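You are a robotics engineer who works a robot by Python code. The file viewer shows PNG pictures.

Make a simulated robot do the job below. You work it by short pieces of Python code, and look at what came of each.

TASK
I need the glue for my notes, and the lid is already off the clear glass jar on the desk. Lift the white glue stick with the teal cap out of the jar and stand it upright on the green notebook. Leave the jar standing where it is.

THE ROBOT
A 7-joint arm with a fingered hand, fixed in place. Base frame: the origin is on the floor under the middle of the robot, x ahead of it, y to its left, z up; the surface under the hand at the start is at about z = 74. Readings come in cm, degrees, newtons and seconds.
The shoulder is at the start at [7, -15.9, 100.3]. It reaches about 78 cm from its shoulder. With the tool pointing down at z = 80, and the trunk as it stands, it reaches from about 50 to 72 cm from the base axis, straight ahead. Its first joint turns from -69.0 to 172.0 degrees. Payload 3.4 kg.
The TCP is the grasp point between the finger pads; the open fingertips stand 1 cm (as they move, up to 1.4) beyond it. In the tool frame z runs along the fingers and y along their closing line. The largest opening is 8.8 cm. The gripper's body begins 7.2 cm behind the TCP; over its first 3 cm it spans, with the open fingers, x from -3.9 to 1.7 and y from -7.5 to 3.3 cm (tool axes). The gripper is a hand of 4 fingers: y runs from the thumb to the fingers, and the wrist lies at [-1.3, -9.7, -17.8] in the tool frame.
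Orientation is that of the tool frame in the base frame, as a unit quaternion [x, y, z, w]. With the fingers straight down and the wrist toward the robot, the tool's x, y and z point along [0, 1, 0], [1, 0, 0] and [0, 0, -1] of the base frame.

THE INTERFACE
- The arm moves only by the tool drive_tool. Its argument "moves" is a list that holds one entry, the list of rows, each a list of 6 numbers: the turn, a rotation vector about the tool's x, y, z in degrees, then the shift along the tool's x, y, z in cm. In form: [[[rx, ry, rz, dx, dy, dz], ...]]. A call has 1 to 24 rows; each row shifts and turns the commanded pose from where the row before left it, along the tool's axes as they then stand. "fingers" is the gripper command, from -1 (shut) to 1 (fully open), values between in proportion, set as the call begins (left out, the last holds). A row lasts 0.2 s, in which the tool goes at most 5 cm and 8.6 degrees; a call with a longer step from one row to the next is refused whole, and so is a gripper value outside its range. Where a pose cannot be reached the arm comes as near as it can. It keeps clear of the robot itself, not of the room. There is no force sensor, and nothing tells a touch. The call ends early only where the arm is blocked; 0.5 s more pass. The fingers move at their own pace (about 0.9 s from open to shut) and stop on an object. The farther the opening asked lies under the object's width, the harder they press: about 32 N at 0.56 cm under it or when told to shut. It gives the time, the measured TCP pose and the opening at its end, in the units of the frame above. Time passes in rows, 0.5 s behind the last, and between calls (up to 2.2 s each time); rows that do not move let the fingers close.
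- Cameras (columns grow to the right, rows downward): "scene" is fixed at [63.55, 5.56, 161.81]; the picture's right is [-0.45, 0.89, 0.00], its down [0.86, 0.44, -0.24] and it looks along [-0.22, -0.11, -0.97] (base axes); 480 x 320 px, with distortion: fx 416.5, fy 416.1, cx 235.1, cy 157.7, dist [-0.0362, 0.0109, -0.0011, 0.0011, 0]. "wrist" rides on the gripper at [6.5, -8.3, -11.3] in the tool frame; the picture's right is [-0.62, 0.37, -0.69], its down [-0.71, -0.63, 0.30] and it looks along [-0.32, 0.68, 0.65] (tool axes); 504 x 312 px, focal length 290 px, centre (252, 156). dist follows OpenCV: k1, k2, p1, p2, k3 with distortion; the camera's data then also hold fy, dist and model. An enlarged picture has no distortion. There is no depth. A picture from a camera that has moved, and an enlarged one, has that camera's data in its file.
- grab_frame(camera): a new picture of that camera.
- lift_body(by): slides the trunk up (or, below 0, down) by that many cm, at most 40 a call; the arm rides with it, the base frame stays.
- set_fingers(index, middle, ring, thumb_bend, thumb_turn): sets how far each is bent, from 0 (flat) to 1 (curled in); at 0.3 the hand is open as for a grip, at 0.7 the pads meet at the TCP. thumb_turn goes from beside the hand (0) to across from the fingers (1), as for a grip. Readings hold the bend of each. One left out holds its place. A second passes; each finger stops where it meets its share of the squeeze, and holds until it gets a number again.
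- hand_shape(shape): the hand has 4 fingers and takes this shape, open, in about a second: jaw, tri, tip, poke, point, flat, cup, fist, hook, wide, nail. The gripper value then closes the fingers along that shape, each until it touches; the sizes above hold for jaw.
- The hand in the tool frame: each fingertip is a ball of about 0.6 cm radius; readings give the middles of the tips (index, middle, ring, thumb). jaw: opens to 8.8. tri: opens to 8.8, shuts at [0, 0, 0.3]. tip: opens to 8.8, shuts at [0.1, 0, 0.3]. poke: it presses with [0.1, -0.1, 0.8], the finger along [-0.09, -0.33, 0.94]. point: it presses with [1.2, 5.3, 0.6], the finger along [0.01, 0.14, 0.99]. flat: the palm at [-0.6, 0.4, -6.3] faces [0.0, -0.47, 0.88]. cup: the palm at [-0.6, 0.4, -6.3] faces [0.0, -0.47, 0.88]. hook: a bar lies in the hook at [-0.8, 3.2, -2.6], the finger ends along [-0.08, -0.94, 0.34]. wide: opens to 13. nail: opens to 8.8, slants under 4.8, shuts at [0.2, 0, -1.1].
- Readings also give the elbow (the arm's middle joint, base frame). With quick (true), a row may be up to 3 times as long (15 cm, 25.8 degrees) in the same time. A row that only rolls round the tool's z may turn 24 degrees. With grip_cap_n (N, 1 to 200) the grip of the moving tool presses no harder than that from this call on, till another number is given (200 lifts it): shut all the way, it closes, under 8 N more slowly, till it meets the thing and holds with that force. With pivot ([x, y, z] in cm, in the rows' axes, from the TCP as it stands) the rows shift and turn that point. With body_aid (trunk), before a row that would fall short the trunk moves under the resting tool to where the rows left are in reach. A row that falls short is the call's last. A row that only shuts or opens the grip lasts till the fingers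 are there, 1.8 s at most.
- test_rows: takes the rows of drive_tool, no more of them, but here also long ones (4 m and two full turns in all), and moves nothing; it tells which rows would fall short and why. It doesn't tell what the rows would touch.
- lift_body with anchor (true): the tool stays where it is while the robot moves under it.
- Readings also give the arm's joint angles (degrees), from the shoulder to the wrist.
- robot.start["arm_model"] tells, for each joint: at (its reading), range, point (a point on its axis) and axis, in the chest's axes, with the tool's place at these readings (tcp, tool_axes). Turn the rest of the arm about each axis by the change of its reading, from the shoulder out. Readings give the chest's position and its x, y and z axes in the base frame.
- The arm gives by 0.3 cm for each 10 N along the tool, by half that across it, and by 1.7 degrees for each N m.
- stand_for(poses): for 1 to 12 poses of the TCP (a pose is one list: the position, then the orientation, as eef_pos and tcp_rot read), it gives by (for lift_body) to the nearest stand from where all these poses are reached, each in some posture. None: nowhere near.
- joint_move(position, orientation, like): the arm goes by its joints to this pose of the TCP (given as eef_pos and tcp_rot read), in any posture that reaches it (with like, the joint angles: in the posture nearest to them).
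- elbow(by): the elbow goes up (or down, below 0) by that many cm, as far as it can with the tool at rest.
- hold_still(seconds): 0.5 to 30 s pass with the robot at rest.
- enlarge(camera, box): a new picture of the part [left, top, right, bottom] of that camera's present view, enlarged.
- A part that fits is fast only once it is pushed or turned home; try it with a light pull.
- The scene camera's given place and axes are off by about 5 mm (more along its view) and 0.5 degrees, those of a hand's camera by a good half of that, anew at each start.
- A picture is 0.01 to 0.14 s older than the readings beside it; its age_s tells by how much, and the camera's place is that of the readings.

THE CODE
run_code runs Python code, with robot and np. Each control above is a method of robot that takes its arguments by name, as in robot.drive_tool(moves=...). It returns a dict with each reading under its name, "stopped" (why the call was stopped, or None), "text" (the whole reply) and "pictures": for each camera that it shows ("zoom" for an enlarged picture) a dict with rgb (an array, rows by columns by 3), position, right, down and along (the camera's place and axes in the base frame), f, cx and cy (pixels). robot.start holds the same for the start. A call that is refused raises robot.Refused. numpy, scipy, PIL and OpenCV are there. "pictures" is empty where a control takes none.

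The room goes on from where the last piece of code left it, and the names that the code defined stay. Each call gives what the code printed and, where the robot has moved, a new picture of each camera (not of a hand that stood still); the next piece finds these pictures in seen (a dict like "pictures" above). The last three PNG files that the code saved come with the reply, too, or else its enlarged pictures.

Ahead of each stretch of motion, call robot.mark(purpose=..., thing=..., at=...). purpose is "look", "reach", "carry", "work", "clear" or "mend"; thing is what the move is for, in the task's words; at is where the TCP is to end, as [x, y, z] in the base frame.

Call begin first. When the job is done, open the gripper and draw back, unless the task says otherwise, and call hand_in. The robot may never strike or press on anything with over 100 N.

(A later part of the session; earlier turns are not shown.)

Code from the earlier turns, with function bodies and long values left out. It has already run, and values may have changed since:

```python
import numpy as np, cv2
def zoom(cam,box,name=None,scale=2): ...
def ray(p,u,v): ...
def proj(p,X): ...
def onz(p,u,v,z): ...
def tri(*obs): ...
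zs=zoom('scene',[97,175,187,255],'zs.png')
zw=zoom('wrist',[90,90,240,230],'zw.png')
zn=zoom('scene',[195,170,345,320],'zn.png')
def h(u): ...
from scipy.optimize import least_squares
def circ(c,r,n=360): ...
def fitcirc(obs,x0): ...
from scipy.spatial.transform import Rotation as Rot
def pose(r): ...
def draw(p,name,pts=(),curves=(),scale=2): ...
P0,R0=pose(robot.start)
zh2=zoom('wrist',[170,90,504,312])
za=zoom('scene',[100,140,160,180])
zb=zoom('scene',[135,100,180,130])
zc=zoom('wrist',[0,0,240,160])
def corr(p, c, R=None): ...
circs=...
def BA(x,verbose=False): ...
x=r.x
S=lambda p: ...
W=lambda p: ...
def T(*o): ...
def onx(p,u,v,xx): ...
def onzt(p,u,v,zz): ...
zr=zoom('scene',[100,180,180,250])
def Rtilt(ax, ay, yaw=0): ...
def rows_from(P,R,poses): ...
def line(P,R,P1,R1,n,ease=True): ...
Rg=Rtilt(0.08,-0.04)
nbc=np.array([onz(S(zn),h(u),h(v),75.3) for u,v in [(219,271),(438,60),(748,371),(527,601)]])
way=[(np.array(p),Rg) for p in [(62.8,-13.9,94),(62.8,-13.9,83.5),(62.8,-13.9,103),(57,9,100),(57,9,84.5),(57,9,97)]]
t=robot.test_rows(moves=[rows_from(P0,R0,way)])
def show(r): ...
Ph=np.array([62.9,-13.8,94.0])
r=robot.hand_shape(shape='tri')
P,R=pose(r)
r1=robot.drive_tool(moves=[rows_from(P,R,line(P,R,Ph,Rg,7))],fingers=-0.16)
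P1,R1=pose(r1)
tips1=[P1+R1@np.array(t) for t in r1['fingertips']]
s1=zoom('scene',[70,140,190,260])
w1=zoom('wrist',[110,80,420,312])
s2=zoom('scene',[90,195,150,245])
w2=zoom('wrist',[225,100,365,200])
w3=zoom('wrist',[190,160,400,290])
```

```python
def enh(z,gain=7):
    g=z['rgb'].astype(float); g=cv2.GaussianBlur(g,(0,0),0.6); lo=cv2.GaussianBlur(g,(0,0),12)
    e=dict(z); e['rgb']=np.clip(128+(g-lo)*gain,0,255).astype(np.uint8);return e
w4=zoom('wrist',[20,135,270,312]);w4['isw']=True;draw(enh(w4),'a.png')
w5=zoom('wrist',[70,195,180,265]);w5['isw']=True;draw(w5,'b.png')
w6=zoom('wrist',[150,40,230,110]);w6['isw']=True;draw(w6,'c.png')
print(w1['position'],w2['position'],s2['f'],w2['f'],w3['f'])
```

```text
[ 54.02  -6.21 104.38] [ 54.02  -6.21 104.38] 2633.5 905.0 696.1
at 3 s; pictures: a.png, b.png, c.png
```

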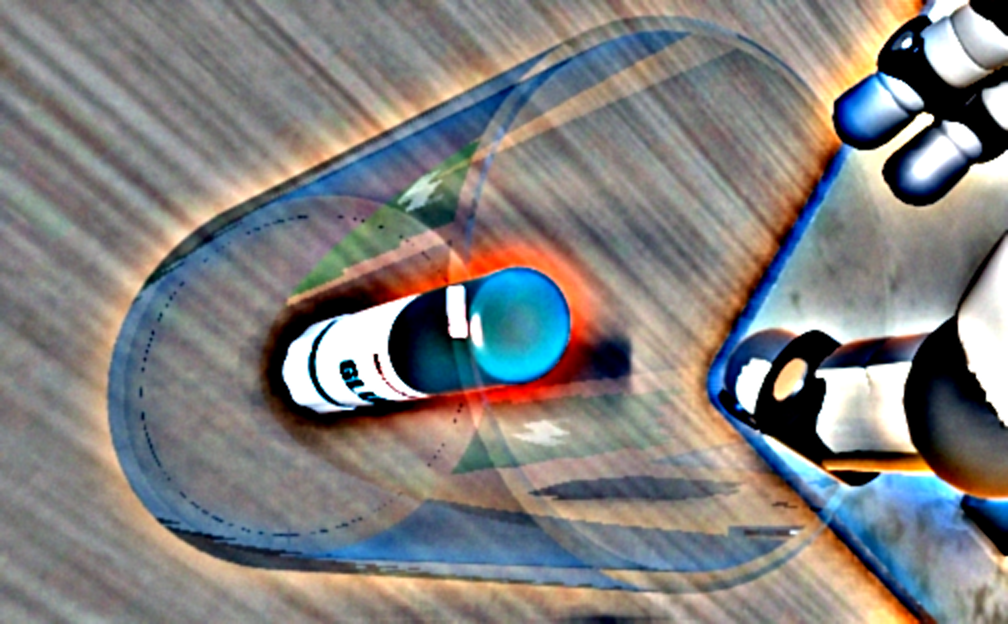

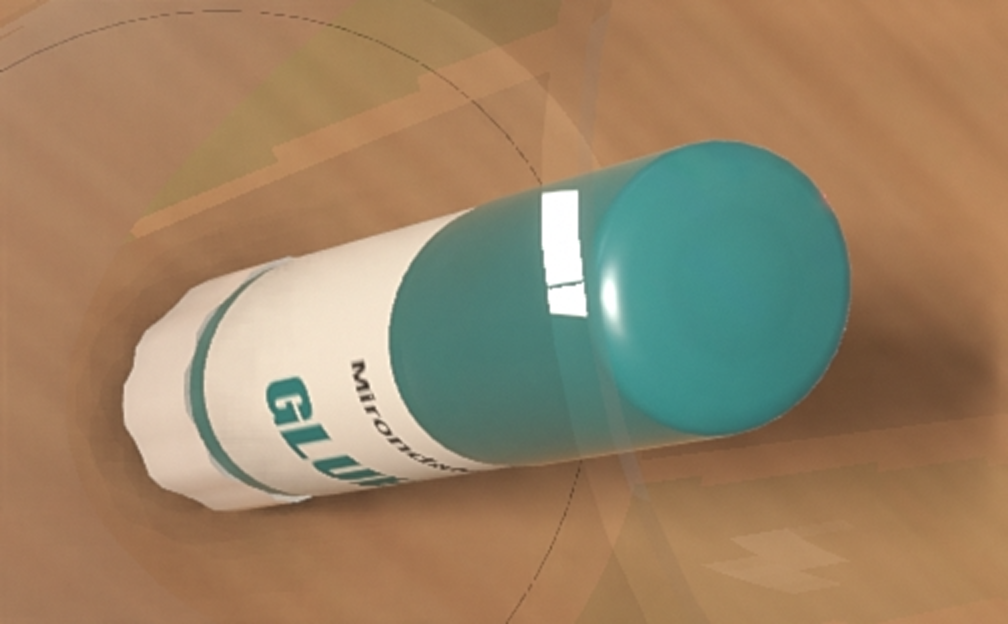

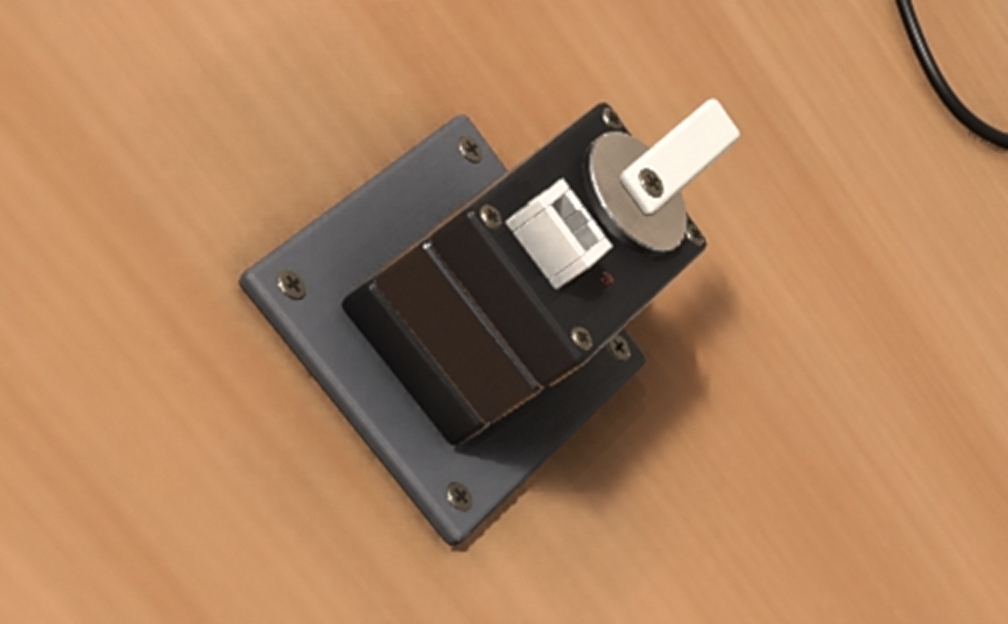

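```python
tl0=np.array(robot.start['fingertips']);tl1=np.array(r1['fingertips'])
def u_(v): v=np.array(v,float);return v/np.linalg.norm(v)
known=[(za,526,505,0,tl0[0],u_([0,.4,.9]),6),(za,397,440,0,tl0[1],u_([0,-.3,.95]),8),(zb,596,298,0,tl0[3],u_([0,-.3,.95]),12),
 (zh2,335,153,0,tl0[0],u_([0,.4,.9]),3),(zh2,370,197,0,tl0[1],u_([0,-.3,.95]),3),(zh2,414,231,0,tl0[2],u_([0,0,1]),3),(zh2,136,575,0,tl0[3],u_([0,-.3,.95]),8),
 (s2,567,378,1,tl1[0],u_([0,-.45,.9]),5),(w2,214,419,1,tl1[0],u_([0,-.45,.9]),6),(w2,305,522,1,tl1[1],u_([0,-.6,.8]),6),(w3,148,392,1,tl1[3],u_([0,.5,.87]),7)]
poses=[(P0,R0),(P1,R1)]
circs['rim']=circs['rim'][:2]+[(w4,[(660,16),(600,28),(540,62),(500,105),(455,220),(448,290),(690,592),(760,578),(810,545)])]
circs['floor']=circs['floor'][:2]+[(w4,[(141,405),(150,335),(185,275),(240,232),(300,216),(345,217),(400,232),(460,410),(432,465),(350,522),(290,535),(230,525),(175,490)]),(w5,[(0,72),(100,28),(220,11),(360,35),(460,90),(540,182),(579,470),(550,550),(508,622)]),(s2,[(636,350),(660,230),(720,160),(800,108),(900,85),(690,515),(720,543),(850,600)])]
circs['cap']=circs['cap'][:2]+[(w5,[(722,140),(790,160),(835,215),(850,280),(835,350),(790,410),(730,435)]),(s2,[(673,272),(690,220),(760,186),(700,332),(755,355)])]
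circs['caplow']=[(w5,[(390,340),(410,265),(450,222),(410,415),(460,455)]),(zw,[(442,370),(447,345),(455,398),(480,411)]),(s2,[(886,295),(875,255),(868,345),(820,374)])]
shared={'nb':[(zn,219,271),(zc,192,517)],'lap':[(zs,40,455),(zw,735,482)]}
for i,(a,b) in enumerate(zip([(714,271),(773,340),(775,223),(829,288),(833,229)],[(291,285),(459,496),(472,149),(619,346),(651,182)])): shared['s%d'%i]=[(zc,*a),(w6,*b)]
def BA(x):
    cs,cw=x[:6],x[6:12];out=[]
    C=lambda p:corr(p,cw if p.get('isw') else cs)
    out+=list(cs[:3]/np.array([.4,.4,.7]))+list(cs[3:]/.4)+list(cw[:3]/.25)+list(cw[3:]/.25)
    off=x[-1];out.append(off/.3)
    for p,u,v,k,t,d,s in known:
        X=poses[k][0]+poses[k][1]@(t-off*d)
        out+=list(((proj(C(p),X)[0]+.5)*2-.5-[u,v])/s)
    i=12
    for k,obs in circs.items():
        c=x[i:i+4];i+=4
        for p,pts in obs:
            q=C(p)
            for u,v in pts:
                X=onz(q,h(u),h(v),c[2]); out.append((np.hypot(*(X[:2]-c[:2]))-c[3])/.07)
    out+=list((x[12:14]-x[16:18])/.03)+list((x[20:22]-x[24:26])/.03)+[(x[23]-x[27])/.03]
    for k,obs in shared.items():
        X=x[i:i+3];i+=3
        for p,u,v in obs: out+=list(((proj(C(p),X)[0]+.5)*2-.5-[u,v])/(4 if k[0]!='s' else p['f']/400))
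    return np.array(out)
xs=[tri(*[((W(p) if p.get('isw') else S(p)),h(u),h(v)) for p,u,v in o])[0] for o in shared.values()]
x0=np.r_[x[:24],63,-13.9,81,1.25,np.ravel(xs),0]
rr=least_squares(BA,x0);x=rr.x
sd=np.sqrt(np.diag(np.linalg.inv(rr.jac.T@rr.jac)))
print(x[:6],x[6:12],x[-1]);print(x[12:28].reshape(4,4),sd[12:28].reshape(4,4));print(x[28:-1].reshape(-1,3));print(rr.fun)
cs,cw=x[:6],x[6:12]
print('inner',[round(float(np.hypot(*(onz(W(w4),h(u),h(v),x[14])[:2]-x[12:14]))),2) for u,v in [(660,31),(540,85),(470,230),(467,330)]],
 [round(float(np.hypot(*(onz(S(zr),h(u),h(v),x[14])[:2]-x[12:14]))),2) for u,v in [(171,300),(450,45),(672,280),(560,80)]])
def T1(*o):
    X,e=tri(*[(p,h(u),h(v)) for p,u,v in o]); return R1.T@(X-P1),np.round(e,2)
print('iPIP',T1((S(s2),538,462),(W(w2),447,175)),'iDIP',T1((S(s2),572,435),(W(w2),272,290)),'iMCP',T1((S(s2),476,328),(W(w2),855,140)))
def onzt1(p,u,v,zz):
    o,d=ray(p,h(u),h(v));o=R1.T@(o-P1);d=R1.T@d;return o+d*(zz-o[2])/d[2]
for n,uv,zz in [('mPIPcap',(378,470),-2.8),('mPIP far corner +x',(348,521),-2.9),('mPIP far corner -x',(246,468),-2.9),('iPIPcorner',(514,511),-2.9),('mMCP',(325,288),-6.7),('rMCP',(212,187),-6.5),('rMCP edge',(151,187),-6.5),('rMCP edge2',(195,245),-6.5),('palm',(168,110),-7.5),('palm',(400,335),-7.5)]:
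    print(n,onzt1(S(s2),*uv,zz))
```

```text
[ 0.08 -0.38  0.98  0.42  0.04  0.  ] [-0.23  0.3  -0.76  0.29  0.02 -0.11] 0.03877181590251736
[[ 62.89 -13.86  90.57   4.94]
 [ 62.91 -13.85  74.29   4.2 ]
 [ 62.94 -13.92  84.11   1.22]
 [ 62.94 -13.92  80.59   1.21]] [[0.05 0.05 0.09 0.02]
 [0.06 0.06 0.15 0.02]
 [0.05 0.05 0.12 0.02]
 [0.06 0.05 0.16 0.03]]
[[ 59.85  -2.15  75.2 ]
 [ 70.92 -25.01  74.13]
 [ 84.8   -5.73  74.8 ]
 [ 84.86  -9.75  74.77]
 [ 90.37  -5.71  74.84]
 [ 90.55  -9.73  74.74]
 [ 88.43  -7.7   78.91]]
[ 0.21 -0.95  1.4   1.04  0.11  0.01 -0.93  1.21 -3.05  1.17  0.1  -0.46  0.13  0.44  0.33 -0.24  1.09 -0.43 -0.67  1.72 -0.64  1.45 -1.54  1.28
 -0.7   1.48 -2.19  0.51 -0.9  -1.43  1.91 -2.23  0.35 -0.59  2.04  1.13  1.41 -0.19 -1.27 -0.23 -0.28  1.24  2.3  -1.33 -2.2   0.62 -1.05 -0.89
  0.63  0.73 -0.47 -0.22  0.76 -0.87 -0.55 -0.9  -0.4   0.06  0.07  0.41  0.22  0.6   0.66  0.27  1.02 -0.73 -0.28  0.06 -0.08  0.82  1.35 -0.11
 -0.61 -1.39 -1.38 -0.34 -0.39 -0.9  -0.13  0.27  1.39  0.79  0.09 -0.39  0.6  -0.63 -0.15  0.56  1.08  0.2  -0.07  1.51  0.06  0.64 -0.96 -0.74
 -0.69 -0.1  -0.67 -0.38 -0.4  -0.26  0.01 -0.04 -0.03 -0.11 -0.09 -0.06  1.45 -0.14 -0.56 -0.46  0.6   0.21  0.27  0.27  0.04  0.43 -0.33 -0.
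 -0.22 -0.03 -0.75  0.51 -0.29  0.2   0.2  -0.08 -0.19 -0.33  0.04  0.29  0.28  0.65  0.07 -0.26  0.2   0.16  0.29  0.26  0.4   0.06  0.    0.29
 -0.11 -0.51 -0.43 -0.6  -0.23 -0.26 -0.46 -0.32 -0.18 -0.1   0.3   0.4   0.    0.19  0.08 -0.39 -0.31 -0.56 -0.5   0.71 -0.33 -0.55  0.23  0.84
 -0.5  -0.67  0.36  0.26 -0.35 -0.22  0.27  0.26 -0.29 -0.22  0.22  0.37 -0.67 -0.32  0.51]
inner [4.61, 4.65, 4.7, 4.73] [4.74, 4.64, 4.58, 4.58]
iPIP (array([ 1.54,  3.48, -3.02]), array([0.03, 0.03])) iDIP (array([ 1.4 ,  3.04, -0.97]), array([0.06, 0.06])) iMCP (array([ 0.83,  2.47, -6.69]), array([0.03, 0.03]))
mPIPcap [-0.15  4.42 -2.8 ]
mPIP far corner +x [-0.13  5.1  -2.9 ]
mPIP far corner -x [-1.52  5.11 -2.9 ]
iPIPcorner [ 1.54  4.11 -2.9 ]
mMCP [-0.93  2.84 -6.7 ]
rMCP [-2.69  2.44 -6.5 ]
rMCP edge [-3.29  2.75 -6.5 ]
rMCP edge2 [-2.51  3.09 -6.5 ]
palm [-3.31  1.92 -7.5 ]
palm [ 0.26  2.91 -7.5 ]
at 3 s; pictures: none, as the robot has not moved
```

```python
s3=zoom('scene',[118,170,163,210]);draw(S(s3),'a.png',tips1)
print(s3['f'],zh2['f'],zb['f'])
def onx1(p,u,v,xx):
    o,d=ray(p,h(u),h(v));o=R1.T@(o-P1);d=R1.T@d;t=(xx-o[0])/d[0];return o+d*t,round(float(t),2)
for n,uv in dict(thMCP=(455,432),thCMC=(860,170),IPcap=(172,397),meta=(630,270)).items():
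    print(n,[onx1(W(w3),*uv,xx) for xx in (0,.3,.6,.9)])
```

```text
3309.6 407.6 4424.0
thMCP [(array([ 0.  , -3.44, -4.38]), 11.42), (array([ 0.3 , -3.69, -4.71]), 10.91), (array([ 0.6 , -3.95, -5.03]), 10.4), (array([ 0.9 , -4.2 , -5.35]), 9.9)]
thCMC [(array([-0.  , -1.55, -7.48]), 10.96), (array([ 0.3 , -1.89, -7.67]), 10.47), (array([ 0.6 , -2.22, -7.86]), 9.98), (array([ 0.9 , -2.56, -8.04]), 9.49)]
IPcap [(array([ 0.  , -2.57, -0.33]), 14.71), (array([ 0.3 , -2.86, -0.84]), 14.05), (array([ 0.6 , -3.15, -1.34]), 13.4), (array([ 0.9 , -3.45, -1.85]), 12.74)]
meta [(array([ 0.  , -2.08, -5.65]), 11.44), (array([ 0.3 , -2.4 , -5.92]), 10.93), (array([ 0.6 , -2.71, -6.19]), 10.42), (array([ 0.9 , -3.03, -6.46]), 9.91)]
at 3 s; pictures: a.png
```

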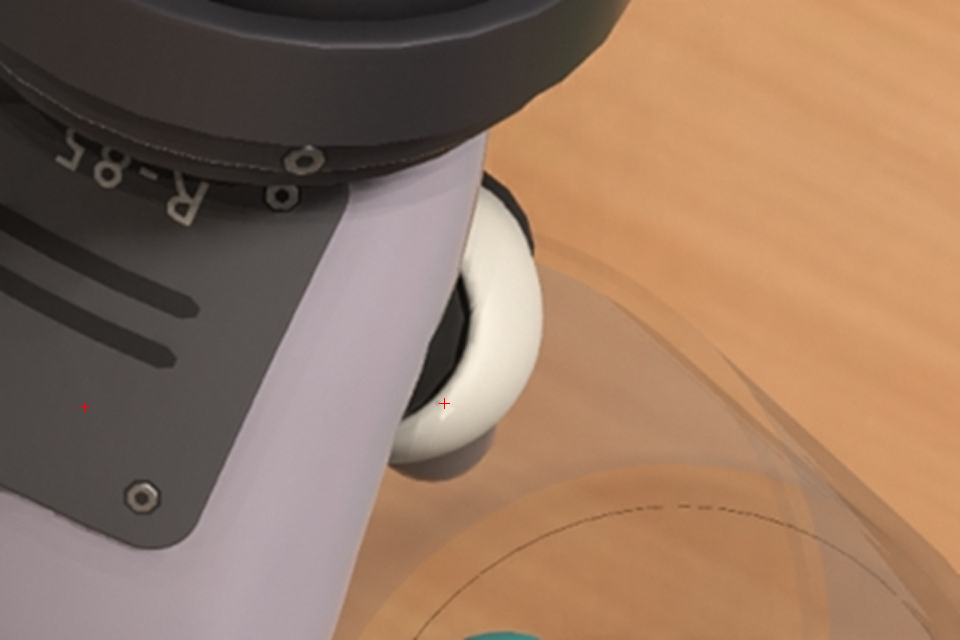

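```python
print('thMCP before',T1((S(s3),436,262),(W(w3),455,432)),'meta',T1((S(s3),405,322),(W(w3),630,280)))
robot.mark(purpose='reach',thing='white glue stick with the teal cap',at=[62.9,-13.9,83.2])
r2=robot.set_fingers(index=0.485,middle=0.95,thumb_bend=0.625);show(r2)
P2,R2=pose(r2);tl2=np.array(r2['fingertips']);tips2=[P2+R2@t for t in tl2]
s4=zoom('scene',[85,170,175,245]);draw(S(s4),'a.png',tips2)
w7=zoom('wrist',[190,100,400,290]);w7['isw']=True;draw(W(w7),'b.png',tips2)
s5=zoom('scene',[118,170,163,210]);draw(S(s5),'c.png',tips2)
print(s4['f'],w7['f'],s5['f'])
```

```text
thMCP before (array([ 0.03, -3.39, -4.35]), array([0.06, 0.06])) meta (array([ 0.43, -2.58, -6.03]), array([0.04, 0.04]))
{'stopped': None, 'clock': 4.8, 'eef_pos': [62.77, -13.66, 93.92], 'tcp_rot': [0.706, 0.706, -0.016, 0.043], 'grip_width': 3.08, 'bend': [0.48, 0.88, 0.95, 0.61, 1.0], 'fingertips': [[0.48, 2.97, 0.33], [-0.83, -1.51, -2.77], [-2.07, -0.58, -4.64], [0.14, -1.64, 0.23]], 'joint angles': [143.0, 13.3, 19.9, 82.2, -53.2, -33.5, 36.9]}
1758.6 476.3 3309.6
at 5 s; pictures: scene, wrist, a.png, b.png, c.png
```

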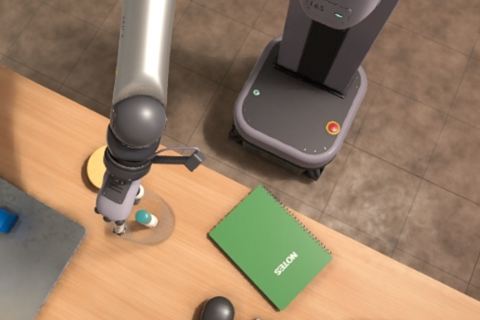

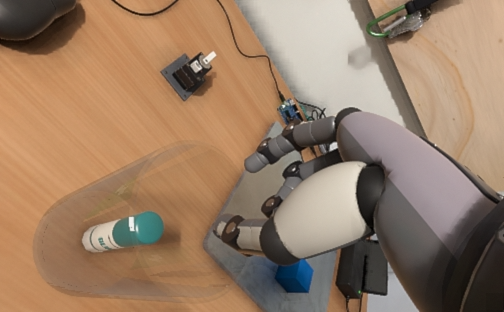

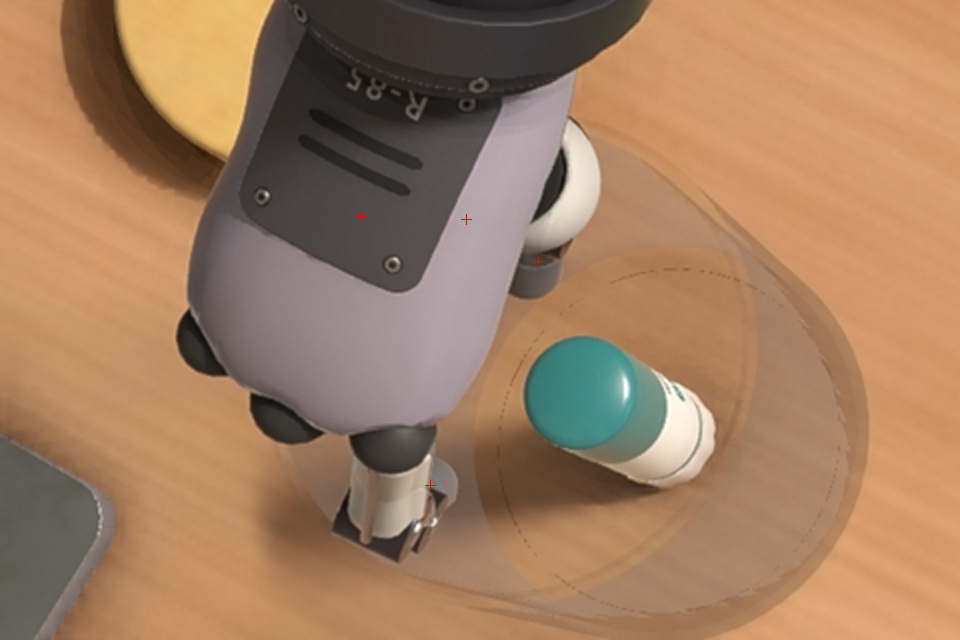

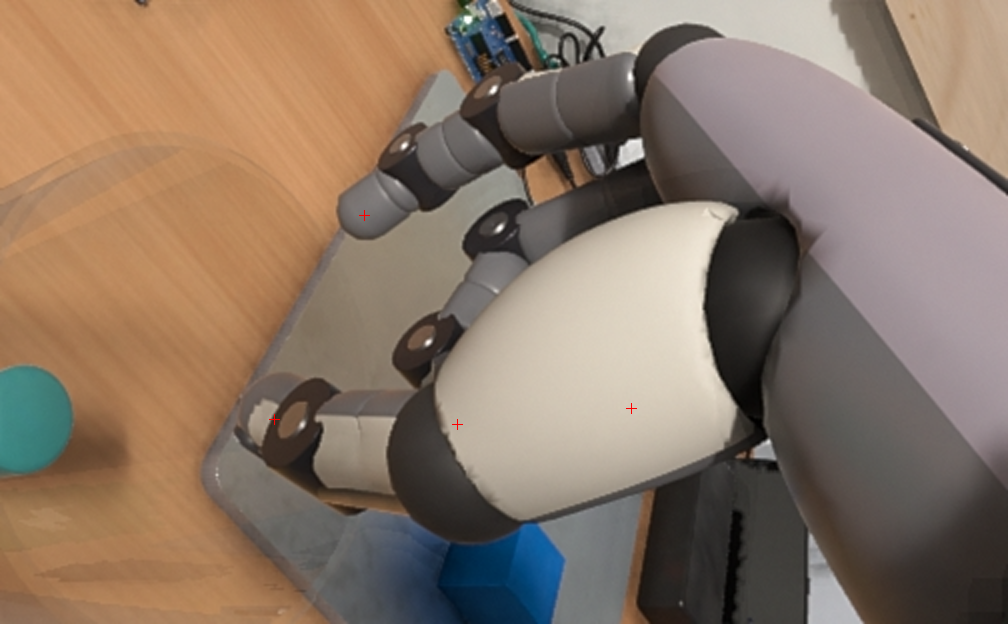

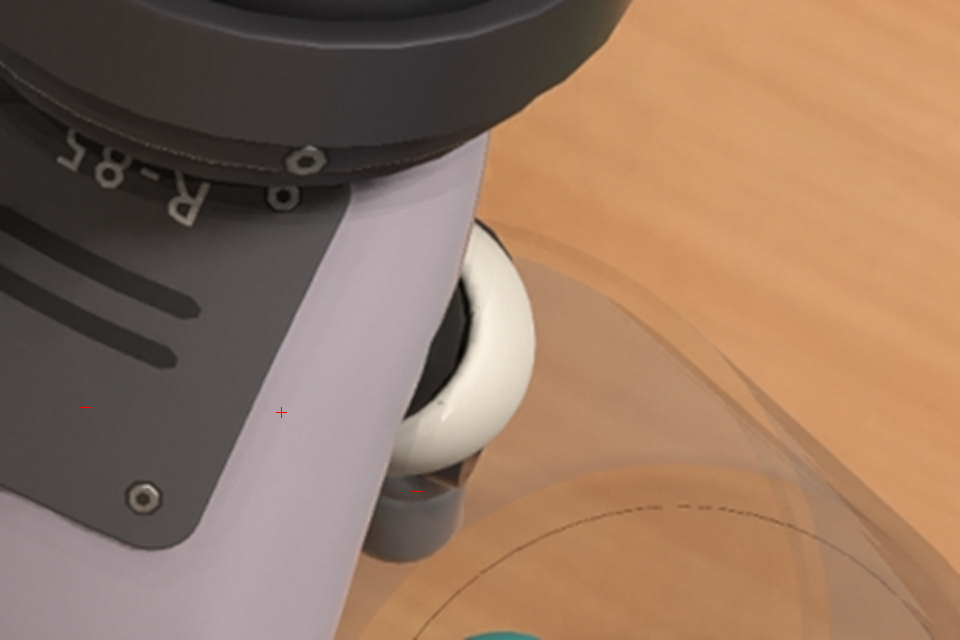

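```python
g=robot.grab_frame(camera='wrist');print(g['text'])
def onx2(p,u,v,xx):
    o,d=ray(p,h(u),h(v));o=R2.T@(o-P2);d=R2.T@d;t=(xx-o[0])/d[0];return o+d*t,round(float(t),2)
for n,uv,xx in [('mPIP',(495,228),-.15),('mDIP',(425,343),-.15),('thIP',(293,420),.85),('thMCP',(470,458),.1),('iPIP',(487,92),1.35),('iDIP',(402,147),1.15)]:
    print(n,onx2(W(w7),*uv,xx))
def T2(*o):
    X,e=tri(*[(p,h(u),h(v)) for p,u,v in o]); return R2.T@(X-P2),np.round(e,2)
print('iPIP',T2((S(s4),416,535),(W(w7),487,92)),'thMCP',T2((S(s5),420,305),(W(w7),470,458)),'meta',T2((S(s5),398,338),(W(w7),595,365)),'thtip',T2((S(s5),407,508),(W(w7),280,415)),'itip',T2((S(s4),428,485),(W(w7),370,208)))
```

```text
taken
mPIP (array([-0.15,  2.  , -2.72]), 15.83)
mDIP (array([-0.15, -0.43, -2.23]), 14.55)
thIP (array([ 0.85, -2.56, -1.54]), 13.41)
thMCP (array([ 0.1 , -3.02, -4.29]), 11.64)
iPIP (array([ 1.35,  3.8 , -3.02]), 16.45)
iDIP (array([ 1.15,  3.64, -0.91]), 17.59)
iPIP (array([ 1.34,  3.84, -2.99]), array([0.01, 0.01])) thMCP (array([ 0.08, -2.95, -4.22]), array([0.04, 0.04])) meta (array([ 0.49, -2.38, -6.11]), array([0.01, 0.01])) thtip (array([ 0.08, -1.47,  0.29]), array([0.04, 0.04])) itip (array([0.53, 3.  , 0.12]), array([0.03, 0.03]))
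at 5 s; pictures: none, as the robot has not moved
```

```python
Rg=Rtilt(0.07,0.0)
stick=np.array([62.94,-13.92])
def tcp_for(zc,R,pc=(0.1,0,0.3),xy=None):
    xy=stick if xy is None else xy
    return np.r_[xy,zc]-R@np.array(pc)
Pm=tcp_for(90.7,Rg)
robot.mark(purpose='mend',thing='white glue stick with the teal cap',at=[float(a) for a in P2])
r=robot.hand_shape(shape='tip');show(r)
P,R=pose(r)
robot.mark(purpose='reach',thing='white glue stick with the teal cap',at=[float(a) for a in Pm])
r3=robot.drive_tool(moves=[rows_from(P,R,line(P,R,Pm,Rg,5))],fingers=-0.24);show(r3)
P3,R3=pose(r3);tl3=np.array(r3['fingertips']);tips3=[P3+R3@t for t in tl3]
print(Pm,tips3)
cur=[circ(x[12:15],4.94,60),circ(x[12:15],4.65,60),circ(x[20:23],1.22,20)]
s6=zoom('scene',[88,170,178,250]);draw(S(s6),'a.png',tips3,cur)
w8=zoom('wrist',[100,100,400,312]);w8['isw']=True;draw(W(w8),'b.png',tips3,cur)
```

```text
{'stopped': None, 'clock': 5.7, 'eef_pos': [62.77, -13.66, 93.92], 'tcp_rot': [0.706, 0.706, -0.016, 0.043], 'grip_width': 7.52, 'bend': [0.32, 0.92, 0.95, 0.35, 0.98], 'fingertips': [[-0.01, 4.94, 0.14], [-0.69, -0.54, -3.82], [-2.07, -0.58, -4.64], [-0.03, -4.88, 0.15]], 'joint angles': [143.0, 13.3, 19.9, 82.2, -53.2, -33.5, 36.9]}
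{'stopped': None, 'clock': 7.6, 'eef_pos': [62.92, -14.2, 90.93], 'tcp_rot': [0.706, 0.707, -0.023, 0.026], 'grip_width': 2.93, 'bend': [0.54, 0.93, 0.95, 0.57, 1.0], 'fingertips': [[0.03, 2.18, 0.4], [-0.7, -0.26, -4.08], [-2.08, -0.56, -4.7], [-0.03, -2.2, 0.3]], 'joint angles': [139.5, 14.5, 20.4, 81.9, -54.9, -32.7, 37.6]}
[ 62.94 -14.    91.01] [array([ 65.1 , -14.19,  90.54]), array([ 62.64, -14.62,  95.05]), array([ 62.34, -15.95,  95.76]), array([ 60.72, -14.25,  90.62])]
at 8 s; pictures: scene, wrist, a.png, b.png
```

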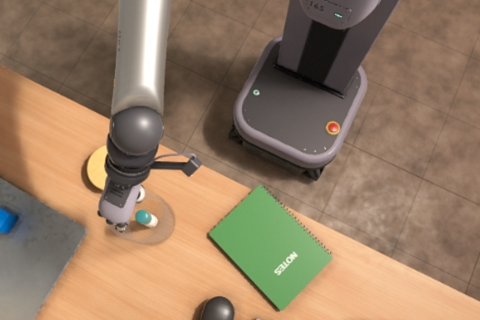

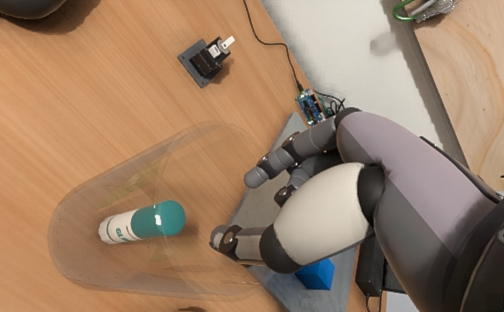

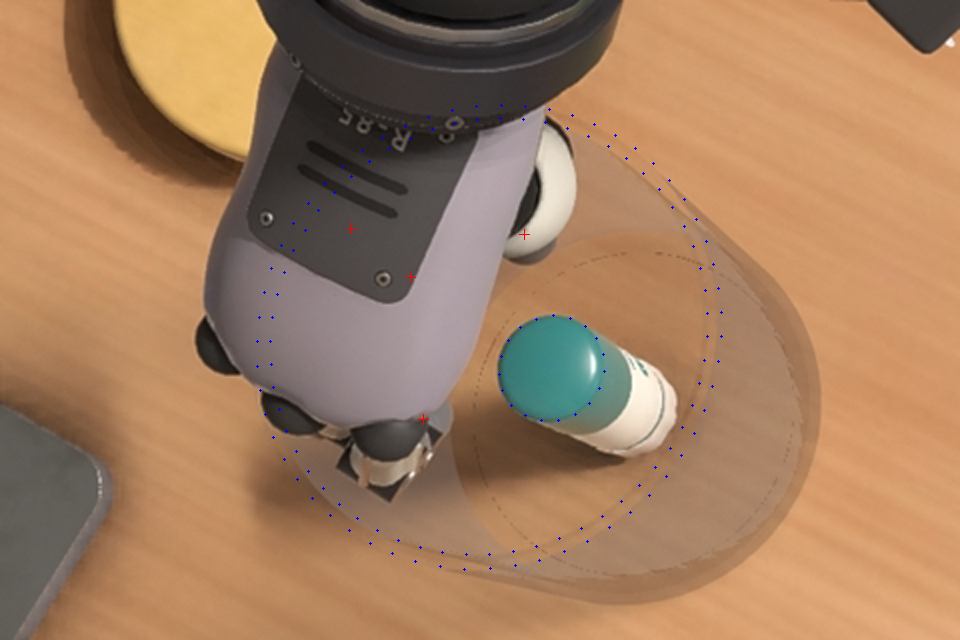

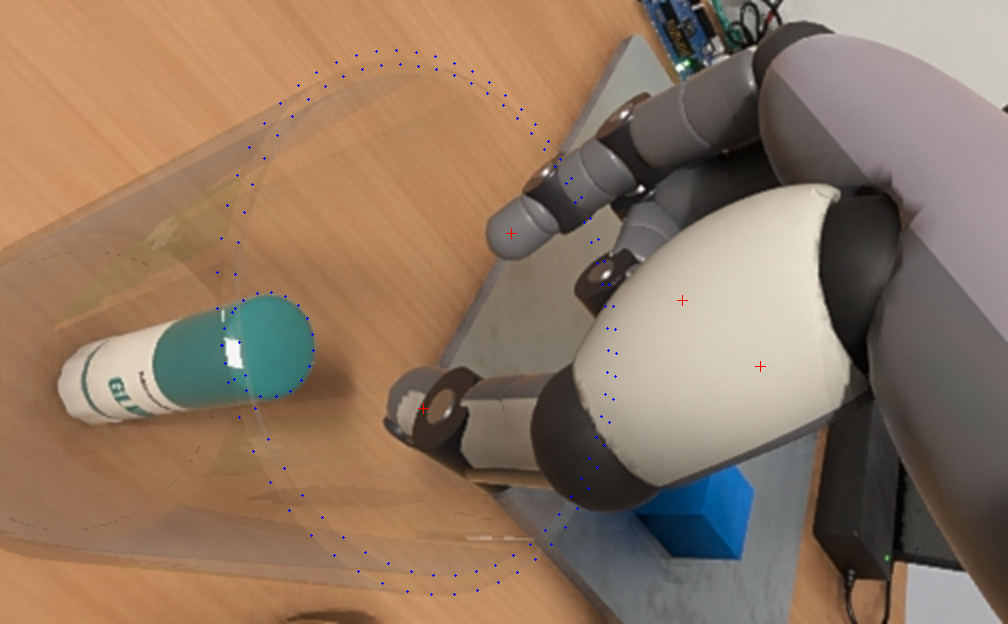

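```python
def T3(*o):
    X,e=tri(*[(p,h(u),h(v)) for p,u,v in o]); return R3.T@(X-P3),np.round(e,2)
print('iPIPcap',T3((S(s6),410,475),(W(w8),620,115)),'thMCP',T3((S(s6),522,165),(W(w8),607,435)),'itip',T3((S(s6),424,420),(W(w8),516,229)),'thtip',T3((S(s6),528,236),(W(w8),423,402)))
parts={'iPIP':((0.25,3.4,-2.9),.85),'iMCP':((.83,2.47,-6.7),.78),'mMCP':((-.93,2.84,-6.7),.78),'rMCP':((-2.69,2.44,-6.5),.8),'rPIP':((-2.45,1.5,-2.9),.75),
'thMCP':((.05,-3.25,-4.3),1.0),'thMeta':((.45,-2.5,-6.05),1.4),'thCMC':((.8,-2,-7.8),1.2),'palm':((-3.4,1.9,-7.5),.1)}
def clear(P,R):
    o={}
    for k,(c,rad) in parts.items():
        X=P+R@np.array(c);o[k]=(round(4.65-rad-float(np.hypot(*(X[:2]-x[12:14]))),2),round(float(X[2]-x[14]),1))
    return o
pc=(0,0,0.35)
print(clear(tcp_for(83.1,Rg,pc),Rg)); print(clear(P3-[0,0,7.5],R3)); print(R3.T@[0,0,-1])
print('cap from this view',[np.round(np.hypot(*(onz(W(w8),h(u),h(v),x[22])[:2]-stick)),2) for u,v in [(268,294),(300,308),(314,345),(300,385),(265,399)]])
```

```text
iPIPcap (array([ 1.03,  3.18, -2.87]), array([0., 0.])) thMCP (array([ 0.12, -3.28, -4.28]), array([0.09, 0.09])) itip (array([0.09, 2.18, 0.21]), array([0.01, 0.01])) thtip (array([ 0.1 , -2.19,  0.16]), array([0., 0.]))
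{'iPIP': (0.33, -4.2), 'iMCP': (1.06, -0.5), 'mMCP': (0.94, -0.4), 'rMCP': (0.49, -0.4), 'rPIP': (1.15, -4.1), 'thMCP': (0.43, -2.8), 'thMeta': (0.66, -1.1), 'thCMC': (1.1, 0.6), 'palm': (1.06, 0.6)}
{'iPIP': (0.38, -4.2), 'iMCP': (1.22, -0.5), 'mMCP': (0.92, -0.4), 'rMCP': (0.31, -0.5), 'rPIP': (0.91, -4.1), 'thMCP': (0.41, -2.9), 'thMeta': (0.69, -1.1), 'thCMC': (1.21, 0.6), 'palm': (0.82, 0.6)}
[ 0.07 -0.    1.  ]
cap from this view [np.float64(1.17), np.float64(1.22), np.float64(1.25), np.float64(1.28), np.float64(1.27)]
at 8 s; pictures: none, as the robot has not moved
```

```python
Pa=tcp_for(85.3,Rg,pc)
robot.mark(purpose='reach',thing='white glue stick with the teal cap',at=[float(a) for a in tcp_for(83.0,Rg,pc)])
ps=[(P3+np.r_[(Pa-P3)[:2]*min(1,k/2),(Pa-P3)[2]*s],Rg) for k,s in zip(range(1,7),[.12,.32,.54,.75,.91,1])]
r4=robot.drive_tool(moves=[rows_from(P3,R3,ps)]);show(r4)
P4,R4=pose(r4);tl4=np.array(r4['fingertips']);tips4=[P4+R4@t for t in tl4]
print(Pa,tips4,clear(P4,R4))
s7=zoom('scene',[95,170,185,250]);draw(S(s7),'a.png',tips4,cur)
w9=zoom('wrist',[110,120,330,290]);w9['isw']=True;draw(W(w9),'b.png',tips4,cur)
```

```text
{'stopped': None, 'clock': 9.3, 'eef_pos': [63.16, -13.7, 85.75], 'tcp_rot': [0.708, 0.706, -0.028, 0.024], 'grip_width': 3.22, 'bend': [0.55, 0.93, 0.95, 0.57, 1.0], 'fingertips': [[0.03, 2.24, 0.25], [-0.7, -0.26, -4.08], [-2.03, -0.6, -4.58], [-0.06, -2.28, 0.2]], 'joint angles': [134.9, 10.8, 16.3, 83.2, -56.5, -25.4, 42.7]}
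[ 62.94 -13.9   85.65] [array([ 65.4 , -13.7 ,  85.49]), array([ 62.92, -14.1 ,  89.87]), array([ 62.58, -15.39,  90.47]), array([ 60.88, -13.77,  85.57])] {'iPIP': (0.07, -2.0), 'iMCP': (0.73, 1.8), 'mMCP': (0.72, 1.9), 'rMCP': (0.43, 1.8), 'rPIP': (1.17, -1.8), 'thMCP': (0.64, -0.5), 'thMeta': (0.81, 1.2), 'thCMC': (1.17, 2.9), 'palm': (1.08, 2.9)}
at 9 s; pictures: scene, wrist, a.png, b.png
```

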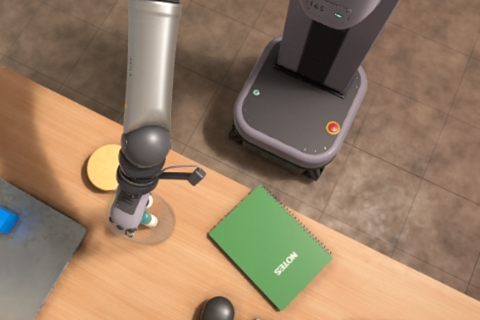

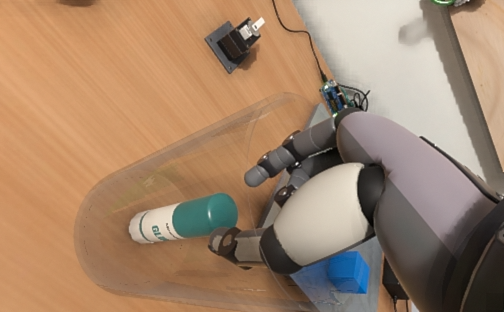

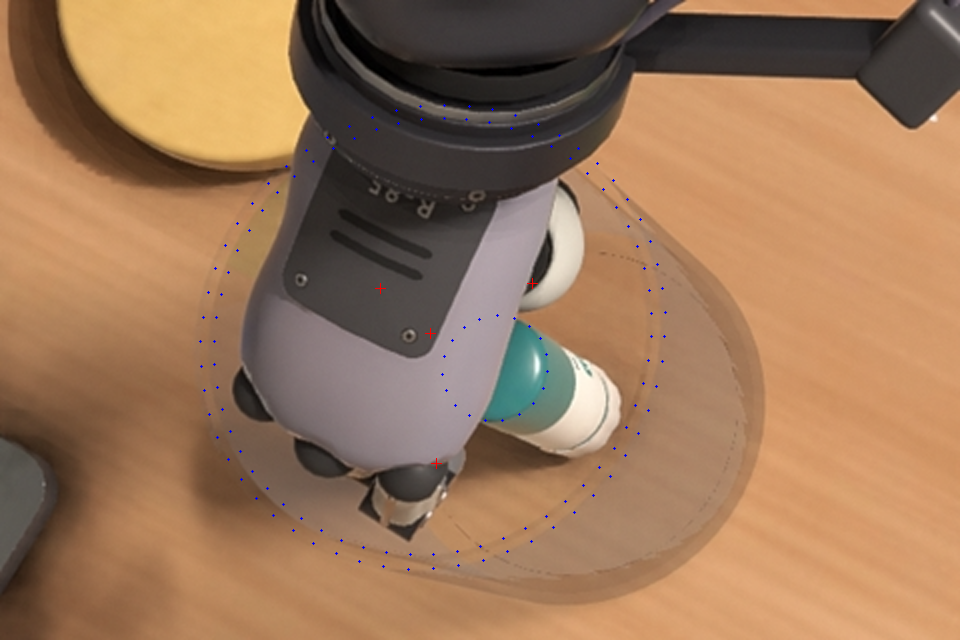

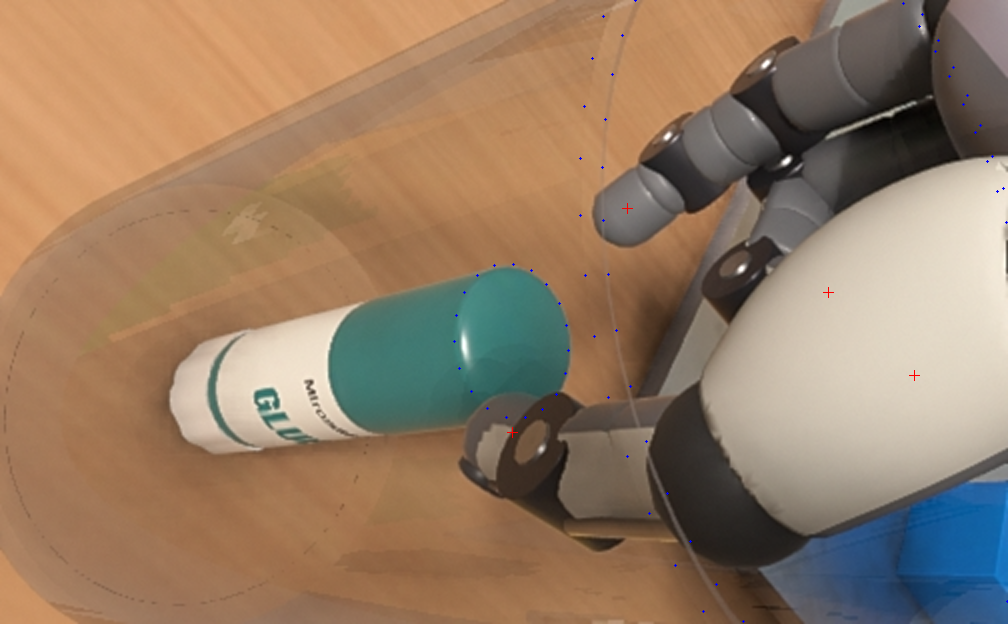

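```python
Pg=tcp_for(83.0,Rg,pc)
d=np.array([-0.21,-0.15,Pg[2]-P4[2]])
ps=[(P4+np.r_[d[:2]*a,d[2]*s],R4) for a,s in [(.7,.15),(1,.45),(1,.8),(1,1)]]
r5=robot.drive_tool(moves=[rows_from(P4,R4,ps)]);show(r5)
P5,R5=pose(r5);tl5=np.array(r5['fingertips']);tips5=[P5+R5@t for t in tl5]
print(Pg,tips5,clear(P5,R5))
s8=zoom('scene',[95,170,185,250]);draw(S(s8),'a.png',tips5,cur)
w10=zoom('wrist',[130,120,330,290]);w10['isw']=True;draw(W(w10),'b.png',tips5,cur)
```

```text
{'stopped': None, 'clock': 10.6, 'eef_pos': [62.89, -13.86, 83.37], 'tcp_rot': [0.707, 0.706, -0.028, 0.025], 'grip_width': 3.22, 'bend': [0.55, 0.93, 0.95, 0.57, 1.0], 'fingertips': [[0.03, 2.24, 0.25], [-0.7, -0.26, -4.08], [-2.03, -0.6, -4.58], [-0.06, -2.28, 0.2]], 'joint angles': [133.3, 8.6, 13.2, 84.6, -57.6, -20.8, 46.1]}
[ 62.94 -13.9   83.35] [array([ 65.13, -13.85,  83.11]), array([ 62.65, -14.25,  87.49]), array([ 62.31, -15.54,  88.09]), array([ 60.61, -13.93,  83.18])] {'iPIP': (0.36, -4.3), 'iMCP': (1.04, -0.6), 'mMCP': (0.97, -0.5), 'rMCP': (0.55, -0.5), 'rPIP': (1.21, -4.1), 'thMCP': (0.39, -2.9), 'thMeta': (0.61, -1.2), 'thCMC': (1.04, 0.5), 'palm': (1.13, 0.5)}
at 11 s; pictures: scene, wrist, a.png, b.png
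```

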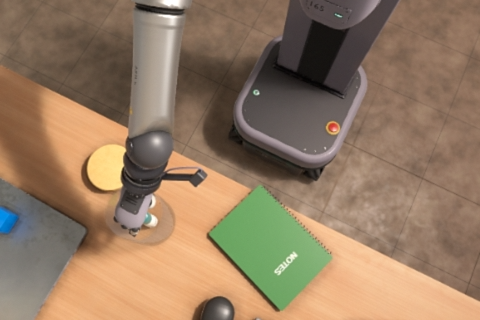

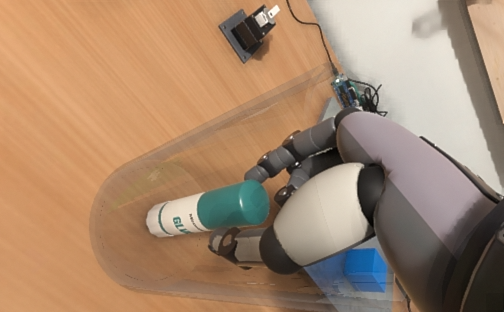

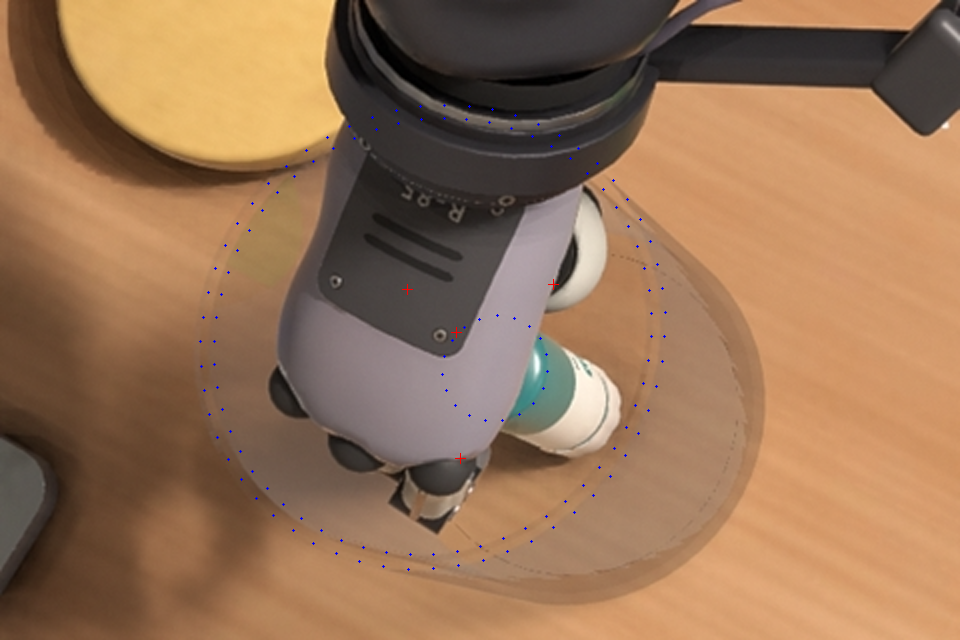

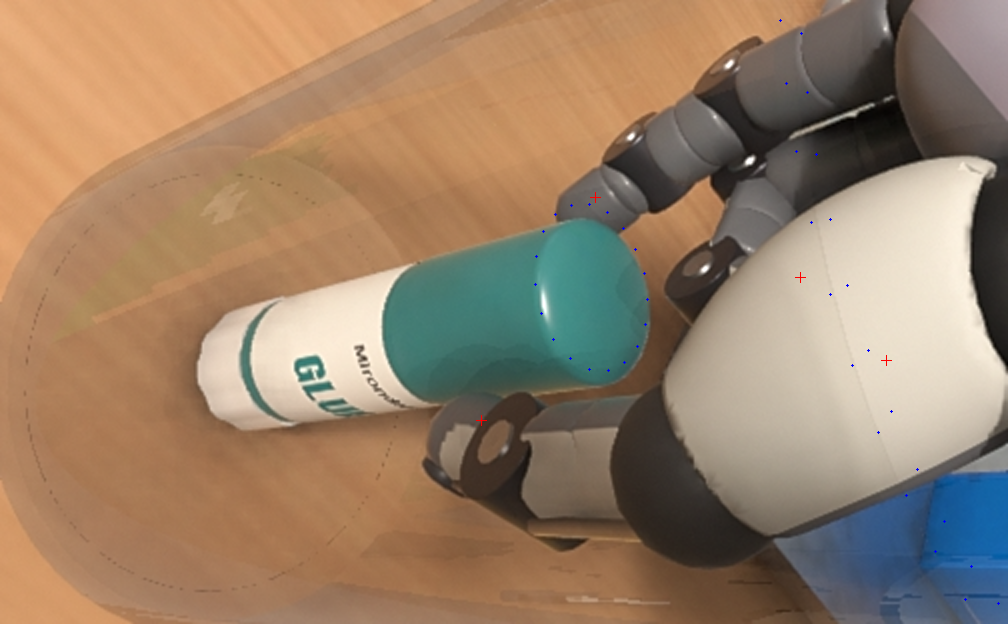

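```python
def intool(p,P,R):
    q=dict(p);q['position']=R.T@(p['position']-P)
    for k in('right','down','along'): q[k]=R.T@p[k]
    return q
for p,P,R in [(zw,P0,R0),(w1,P1,R1),(w7,P2,R2),(w8,P3,R3),(w9,P4,R4),(w10,P5,R5),(seen['wrist'],P5,R5)]:
    q=intool(p,P,R);print(q['position'],np.round(q['along'],3).tolist(),np.round(q['right'],3).tolist())
ref=intool(W(zw),P0,R0)
def WT(p):
    q=dict(p)
    for k in('position','right','down','along'): q[k]=ref[k]
    return q
print(ref['position'])
wt=zoom('wrist',[130,120,330,290]);print(intool(wt,P5,R5)['position'])
cs5=[(circ(np.r_[stick,zz],1.22,40)-P5)@R5 for zz in (84.11,80.59,74.3)]
draw(WT(wt),'b.png',list(tl5),cs5)
```

```text
[  6.53  -8.45 -11.23] [-0.324, 0.684, 0.654] [-0.619, 0.37, -0.693]
[  6.56  -8.33 -11.4 ] [-0.324, 0.684, 0.653] [-0.619, 0.369, -0.693]
[  6.56  -8.33 -11.4 ] [-0.324, 0.684, 0.653] [-0.619, 0.368, -0.693]
[  6.57  -8.26 -11.3 ] [-0.326, 0.682, 0.655] [-0.619, 0.369, -0.693]
[  6.45  -8.4  -11.4 ] [-0.322, 0.684, 0.654] [-0.619, 0.371, -0.693]
[  6.33  -8.52 -11.22] [-0.322, 0.685, 0.653] [-0.62, 0.37, -0.693]
[  6.33  -8.52 -11.22] [-0.322, 0.685, 0.653] [-0.62, 0.37, -0.693]
[  6.7   -9.24 -11.47]
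[  6.33  -8.52 -11.22]
at 11 s; pictures: b.png
```

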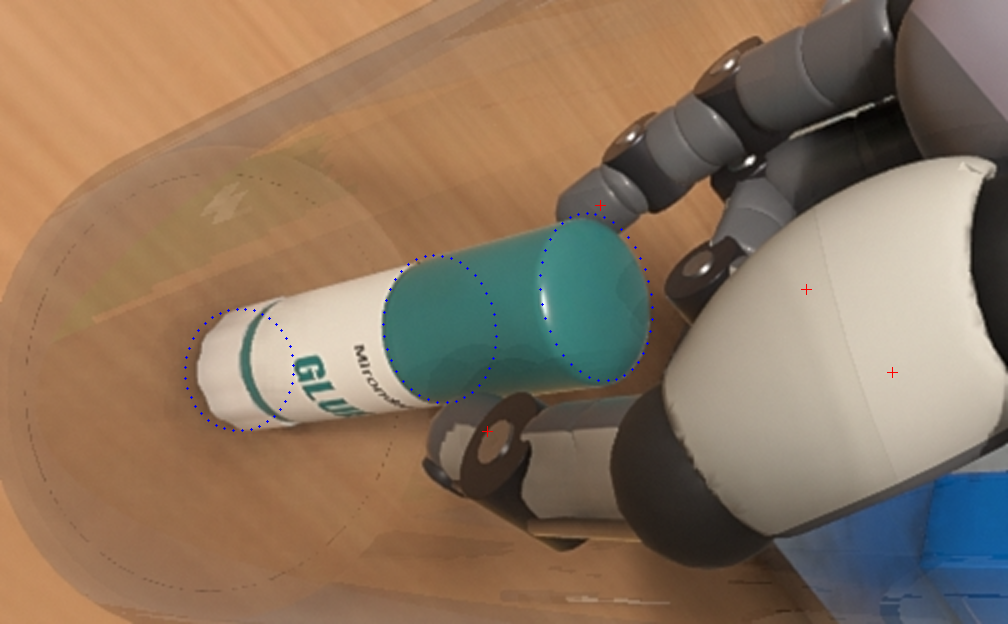

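```python
robot.mark(purpose='reach',thing='white glue stick with the teal cap',at=[float(a) for a in P5])
r6=robot.drive_tool(moves=[[[0,0,0,0,0,0]]],fingers=-1,grip_cap_n=7);show(r6);print(r6['text'])
P6,R6=pose(r6);tl6=np.array(r6['fingertips'])
w11=zoom('wrist',[130,120,330,290]);draw(WT(w11),'b.png',list(tl6),cs5)
s9=zoom('scene',[95,170,185,250]);draw(S(s9),'a.png',[P6+R6@t for t in tl6],cur)
```

```text
{'stopped': None, 'clock': 12.0, 'eef_pos': [62.88, -13.86, 83.34], 'tcp_rot': [0.708, 0.706, -0.028, 0.024], 'grip_width': 2.06, 'bend': [0.61, 0.97, 0.98, 0.61, 1.0], 'fingertips': [[0.02, 1.67, 0.29], [-0.7, -0.29, -4.51], [-2.14, -0.51, -4.99], [-0.01, -1.71, 0.19]], 'joint angles': [133.2, 8.6, 13.2, 84.6, -57.6, -20.8, 46.1]}
clock: 12.0
eef_pos: [62.88, -13.86, 83.34]
tcp_rot: [0.708, 0.706, -0.028, 0.024]
grip_width: 2.06
shape: tip
bend: [0.61, 0.97, 0.98, 0.61, 1.0]
fingertips: [[0.02, 1.67, 0.29], [-0.7, -0.29, -4.51], [-2.14, -0.51, -4.99], [-0.01, -1.71, 0.19]]
joint angles: [133.2, 8.6, 13.2, 84.6, -57.6, -20.8, 46.1]
elbow: [29.32, -19.35, 117.41]
joints allow a turn about the tool's z of: [90.0, -90.0]
trunk travel left (down, up): [-62.5, 21.5]
chest position: [0.1, -0.07, 100.21]
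chest axes: [[1.0, 0.0, -0.001], [0.0, 1.0, 0.0009], [0.001, -0.0009, 1.0]]
at 12 s; pictures: scene, wrist, b.png, a.png
```

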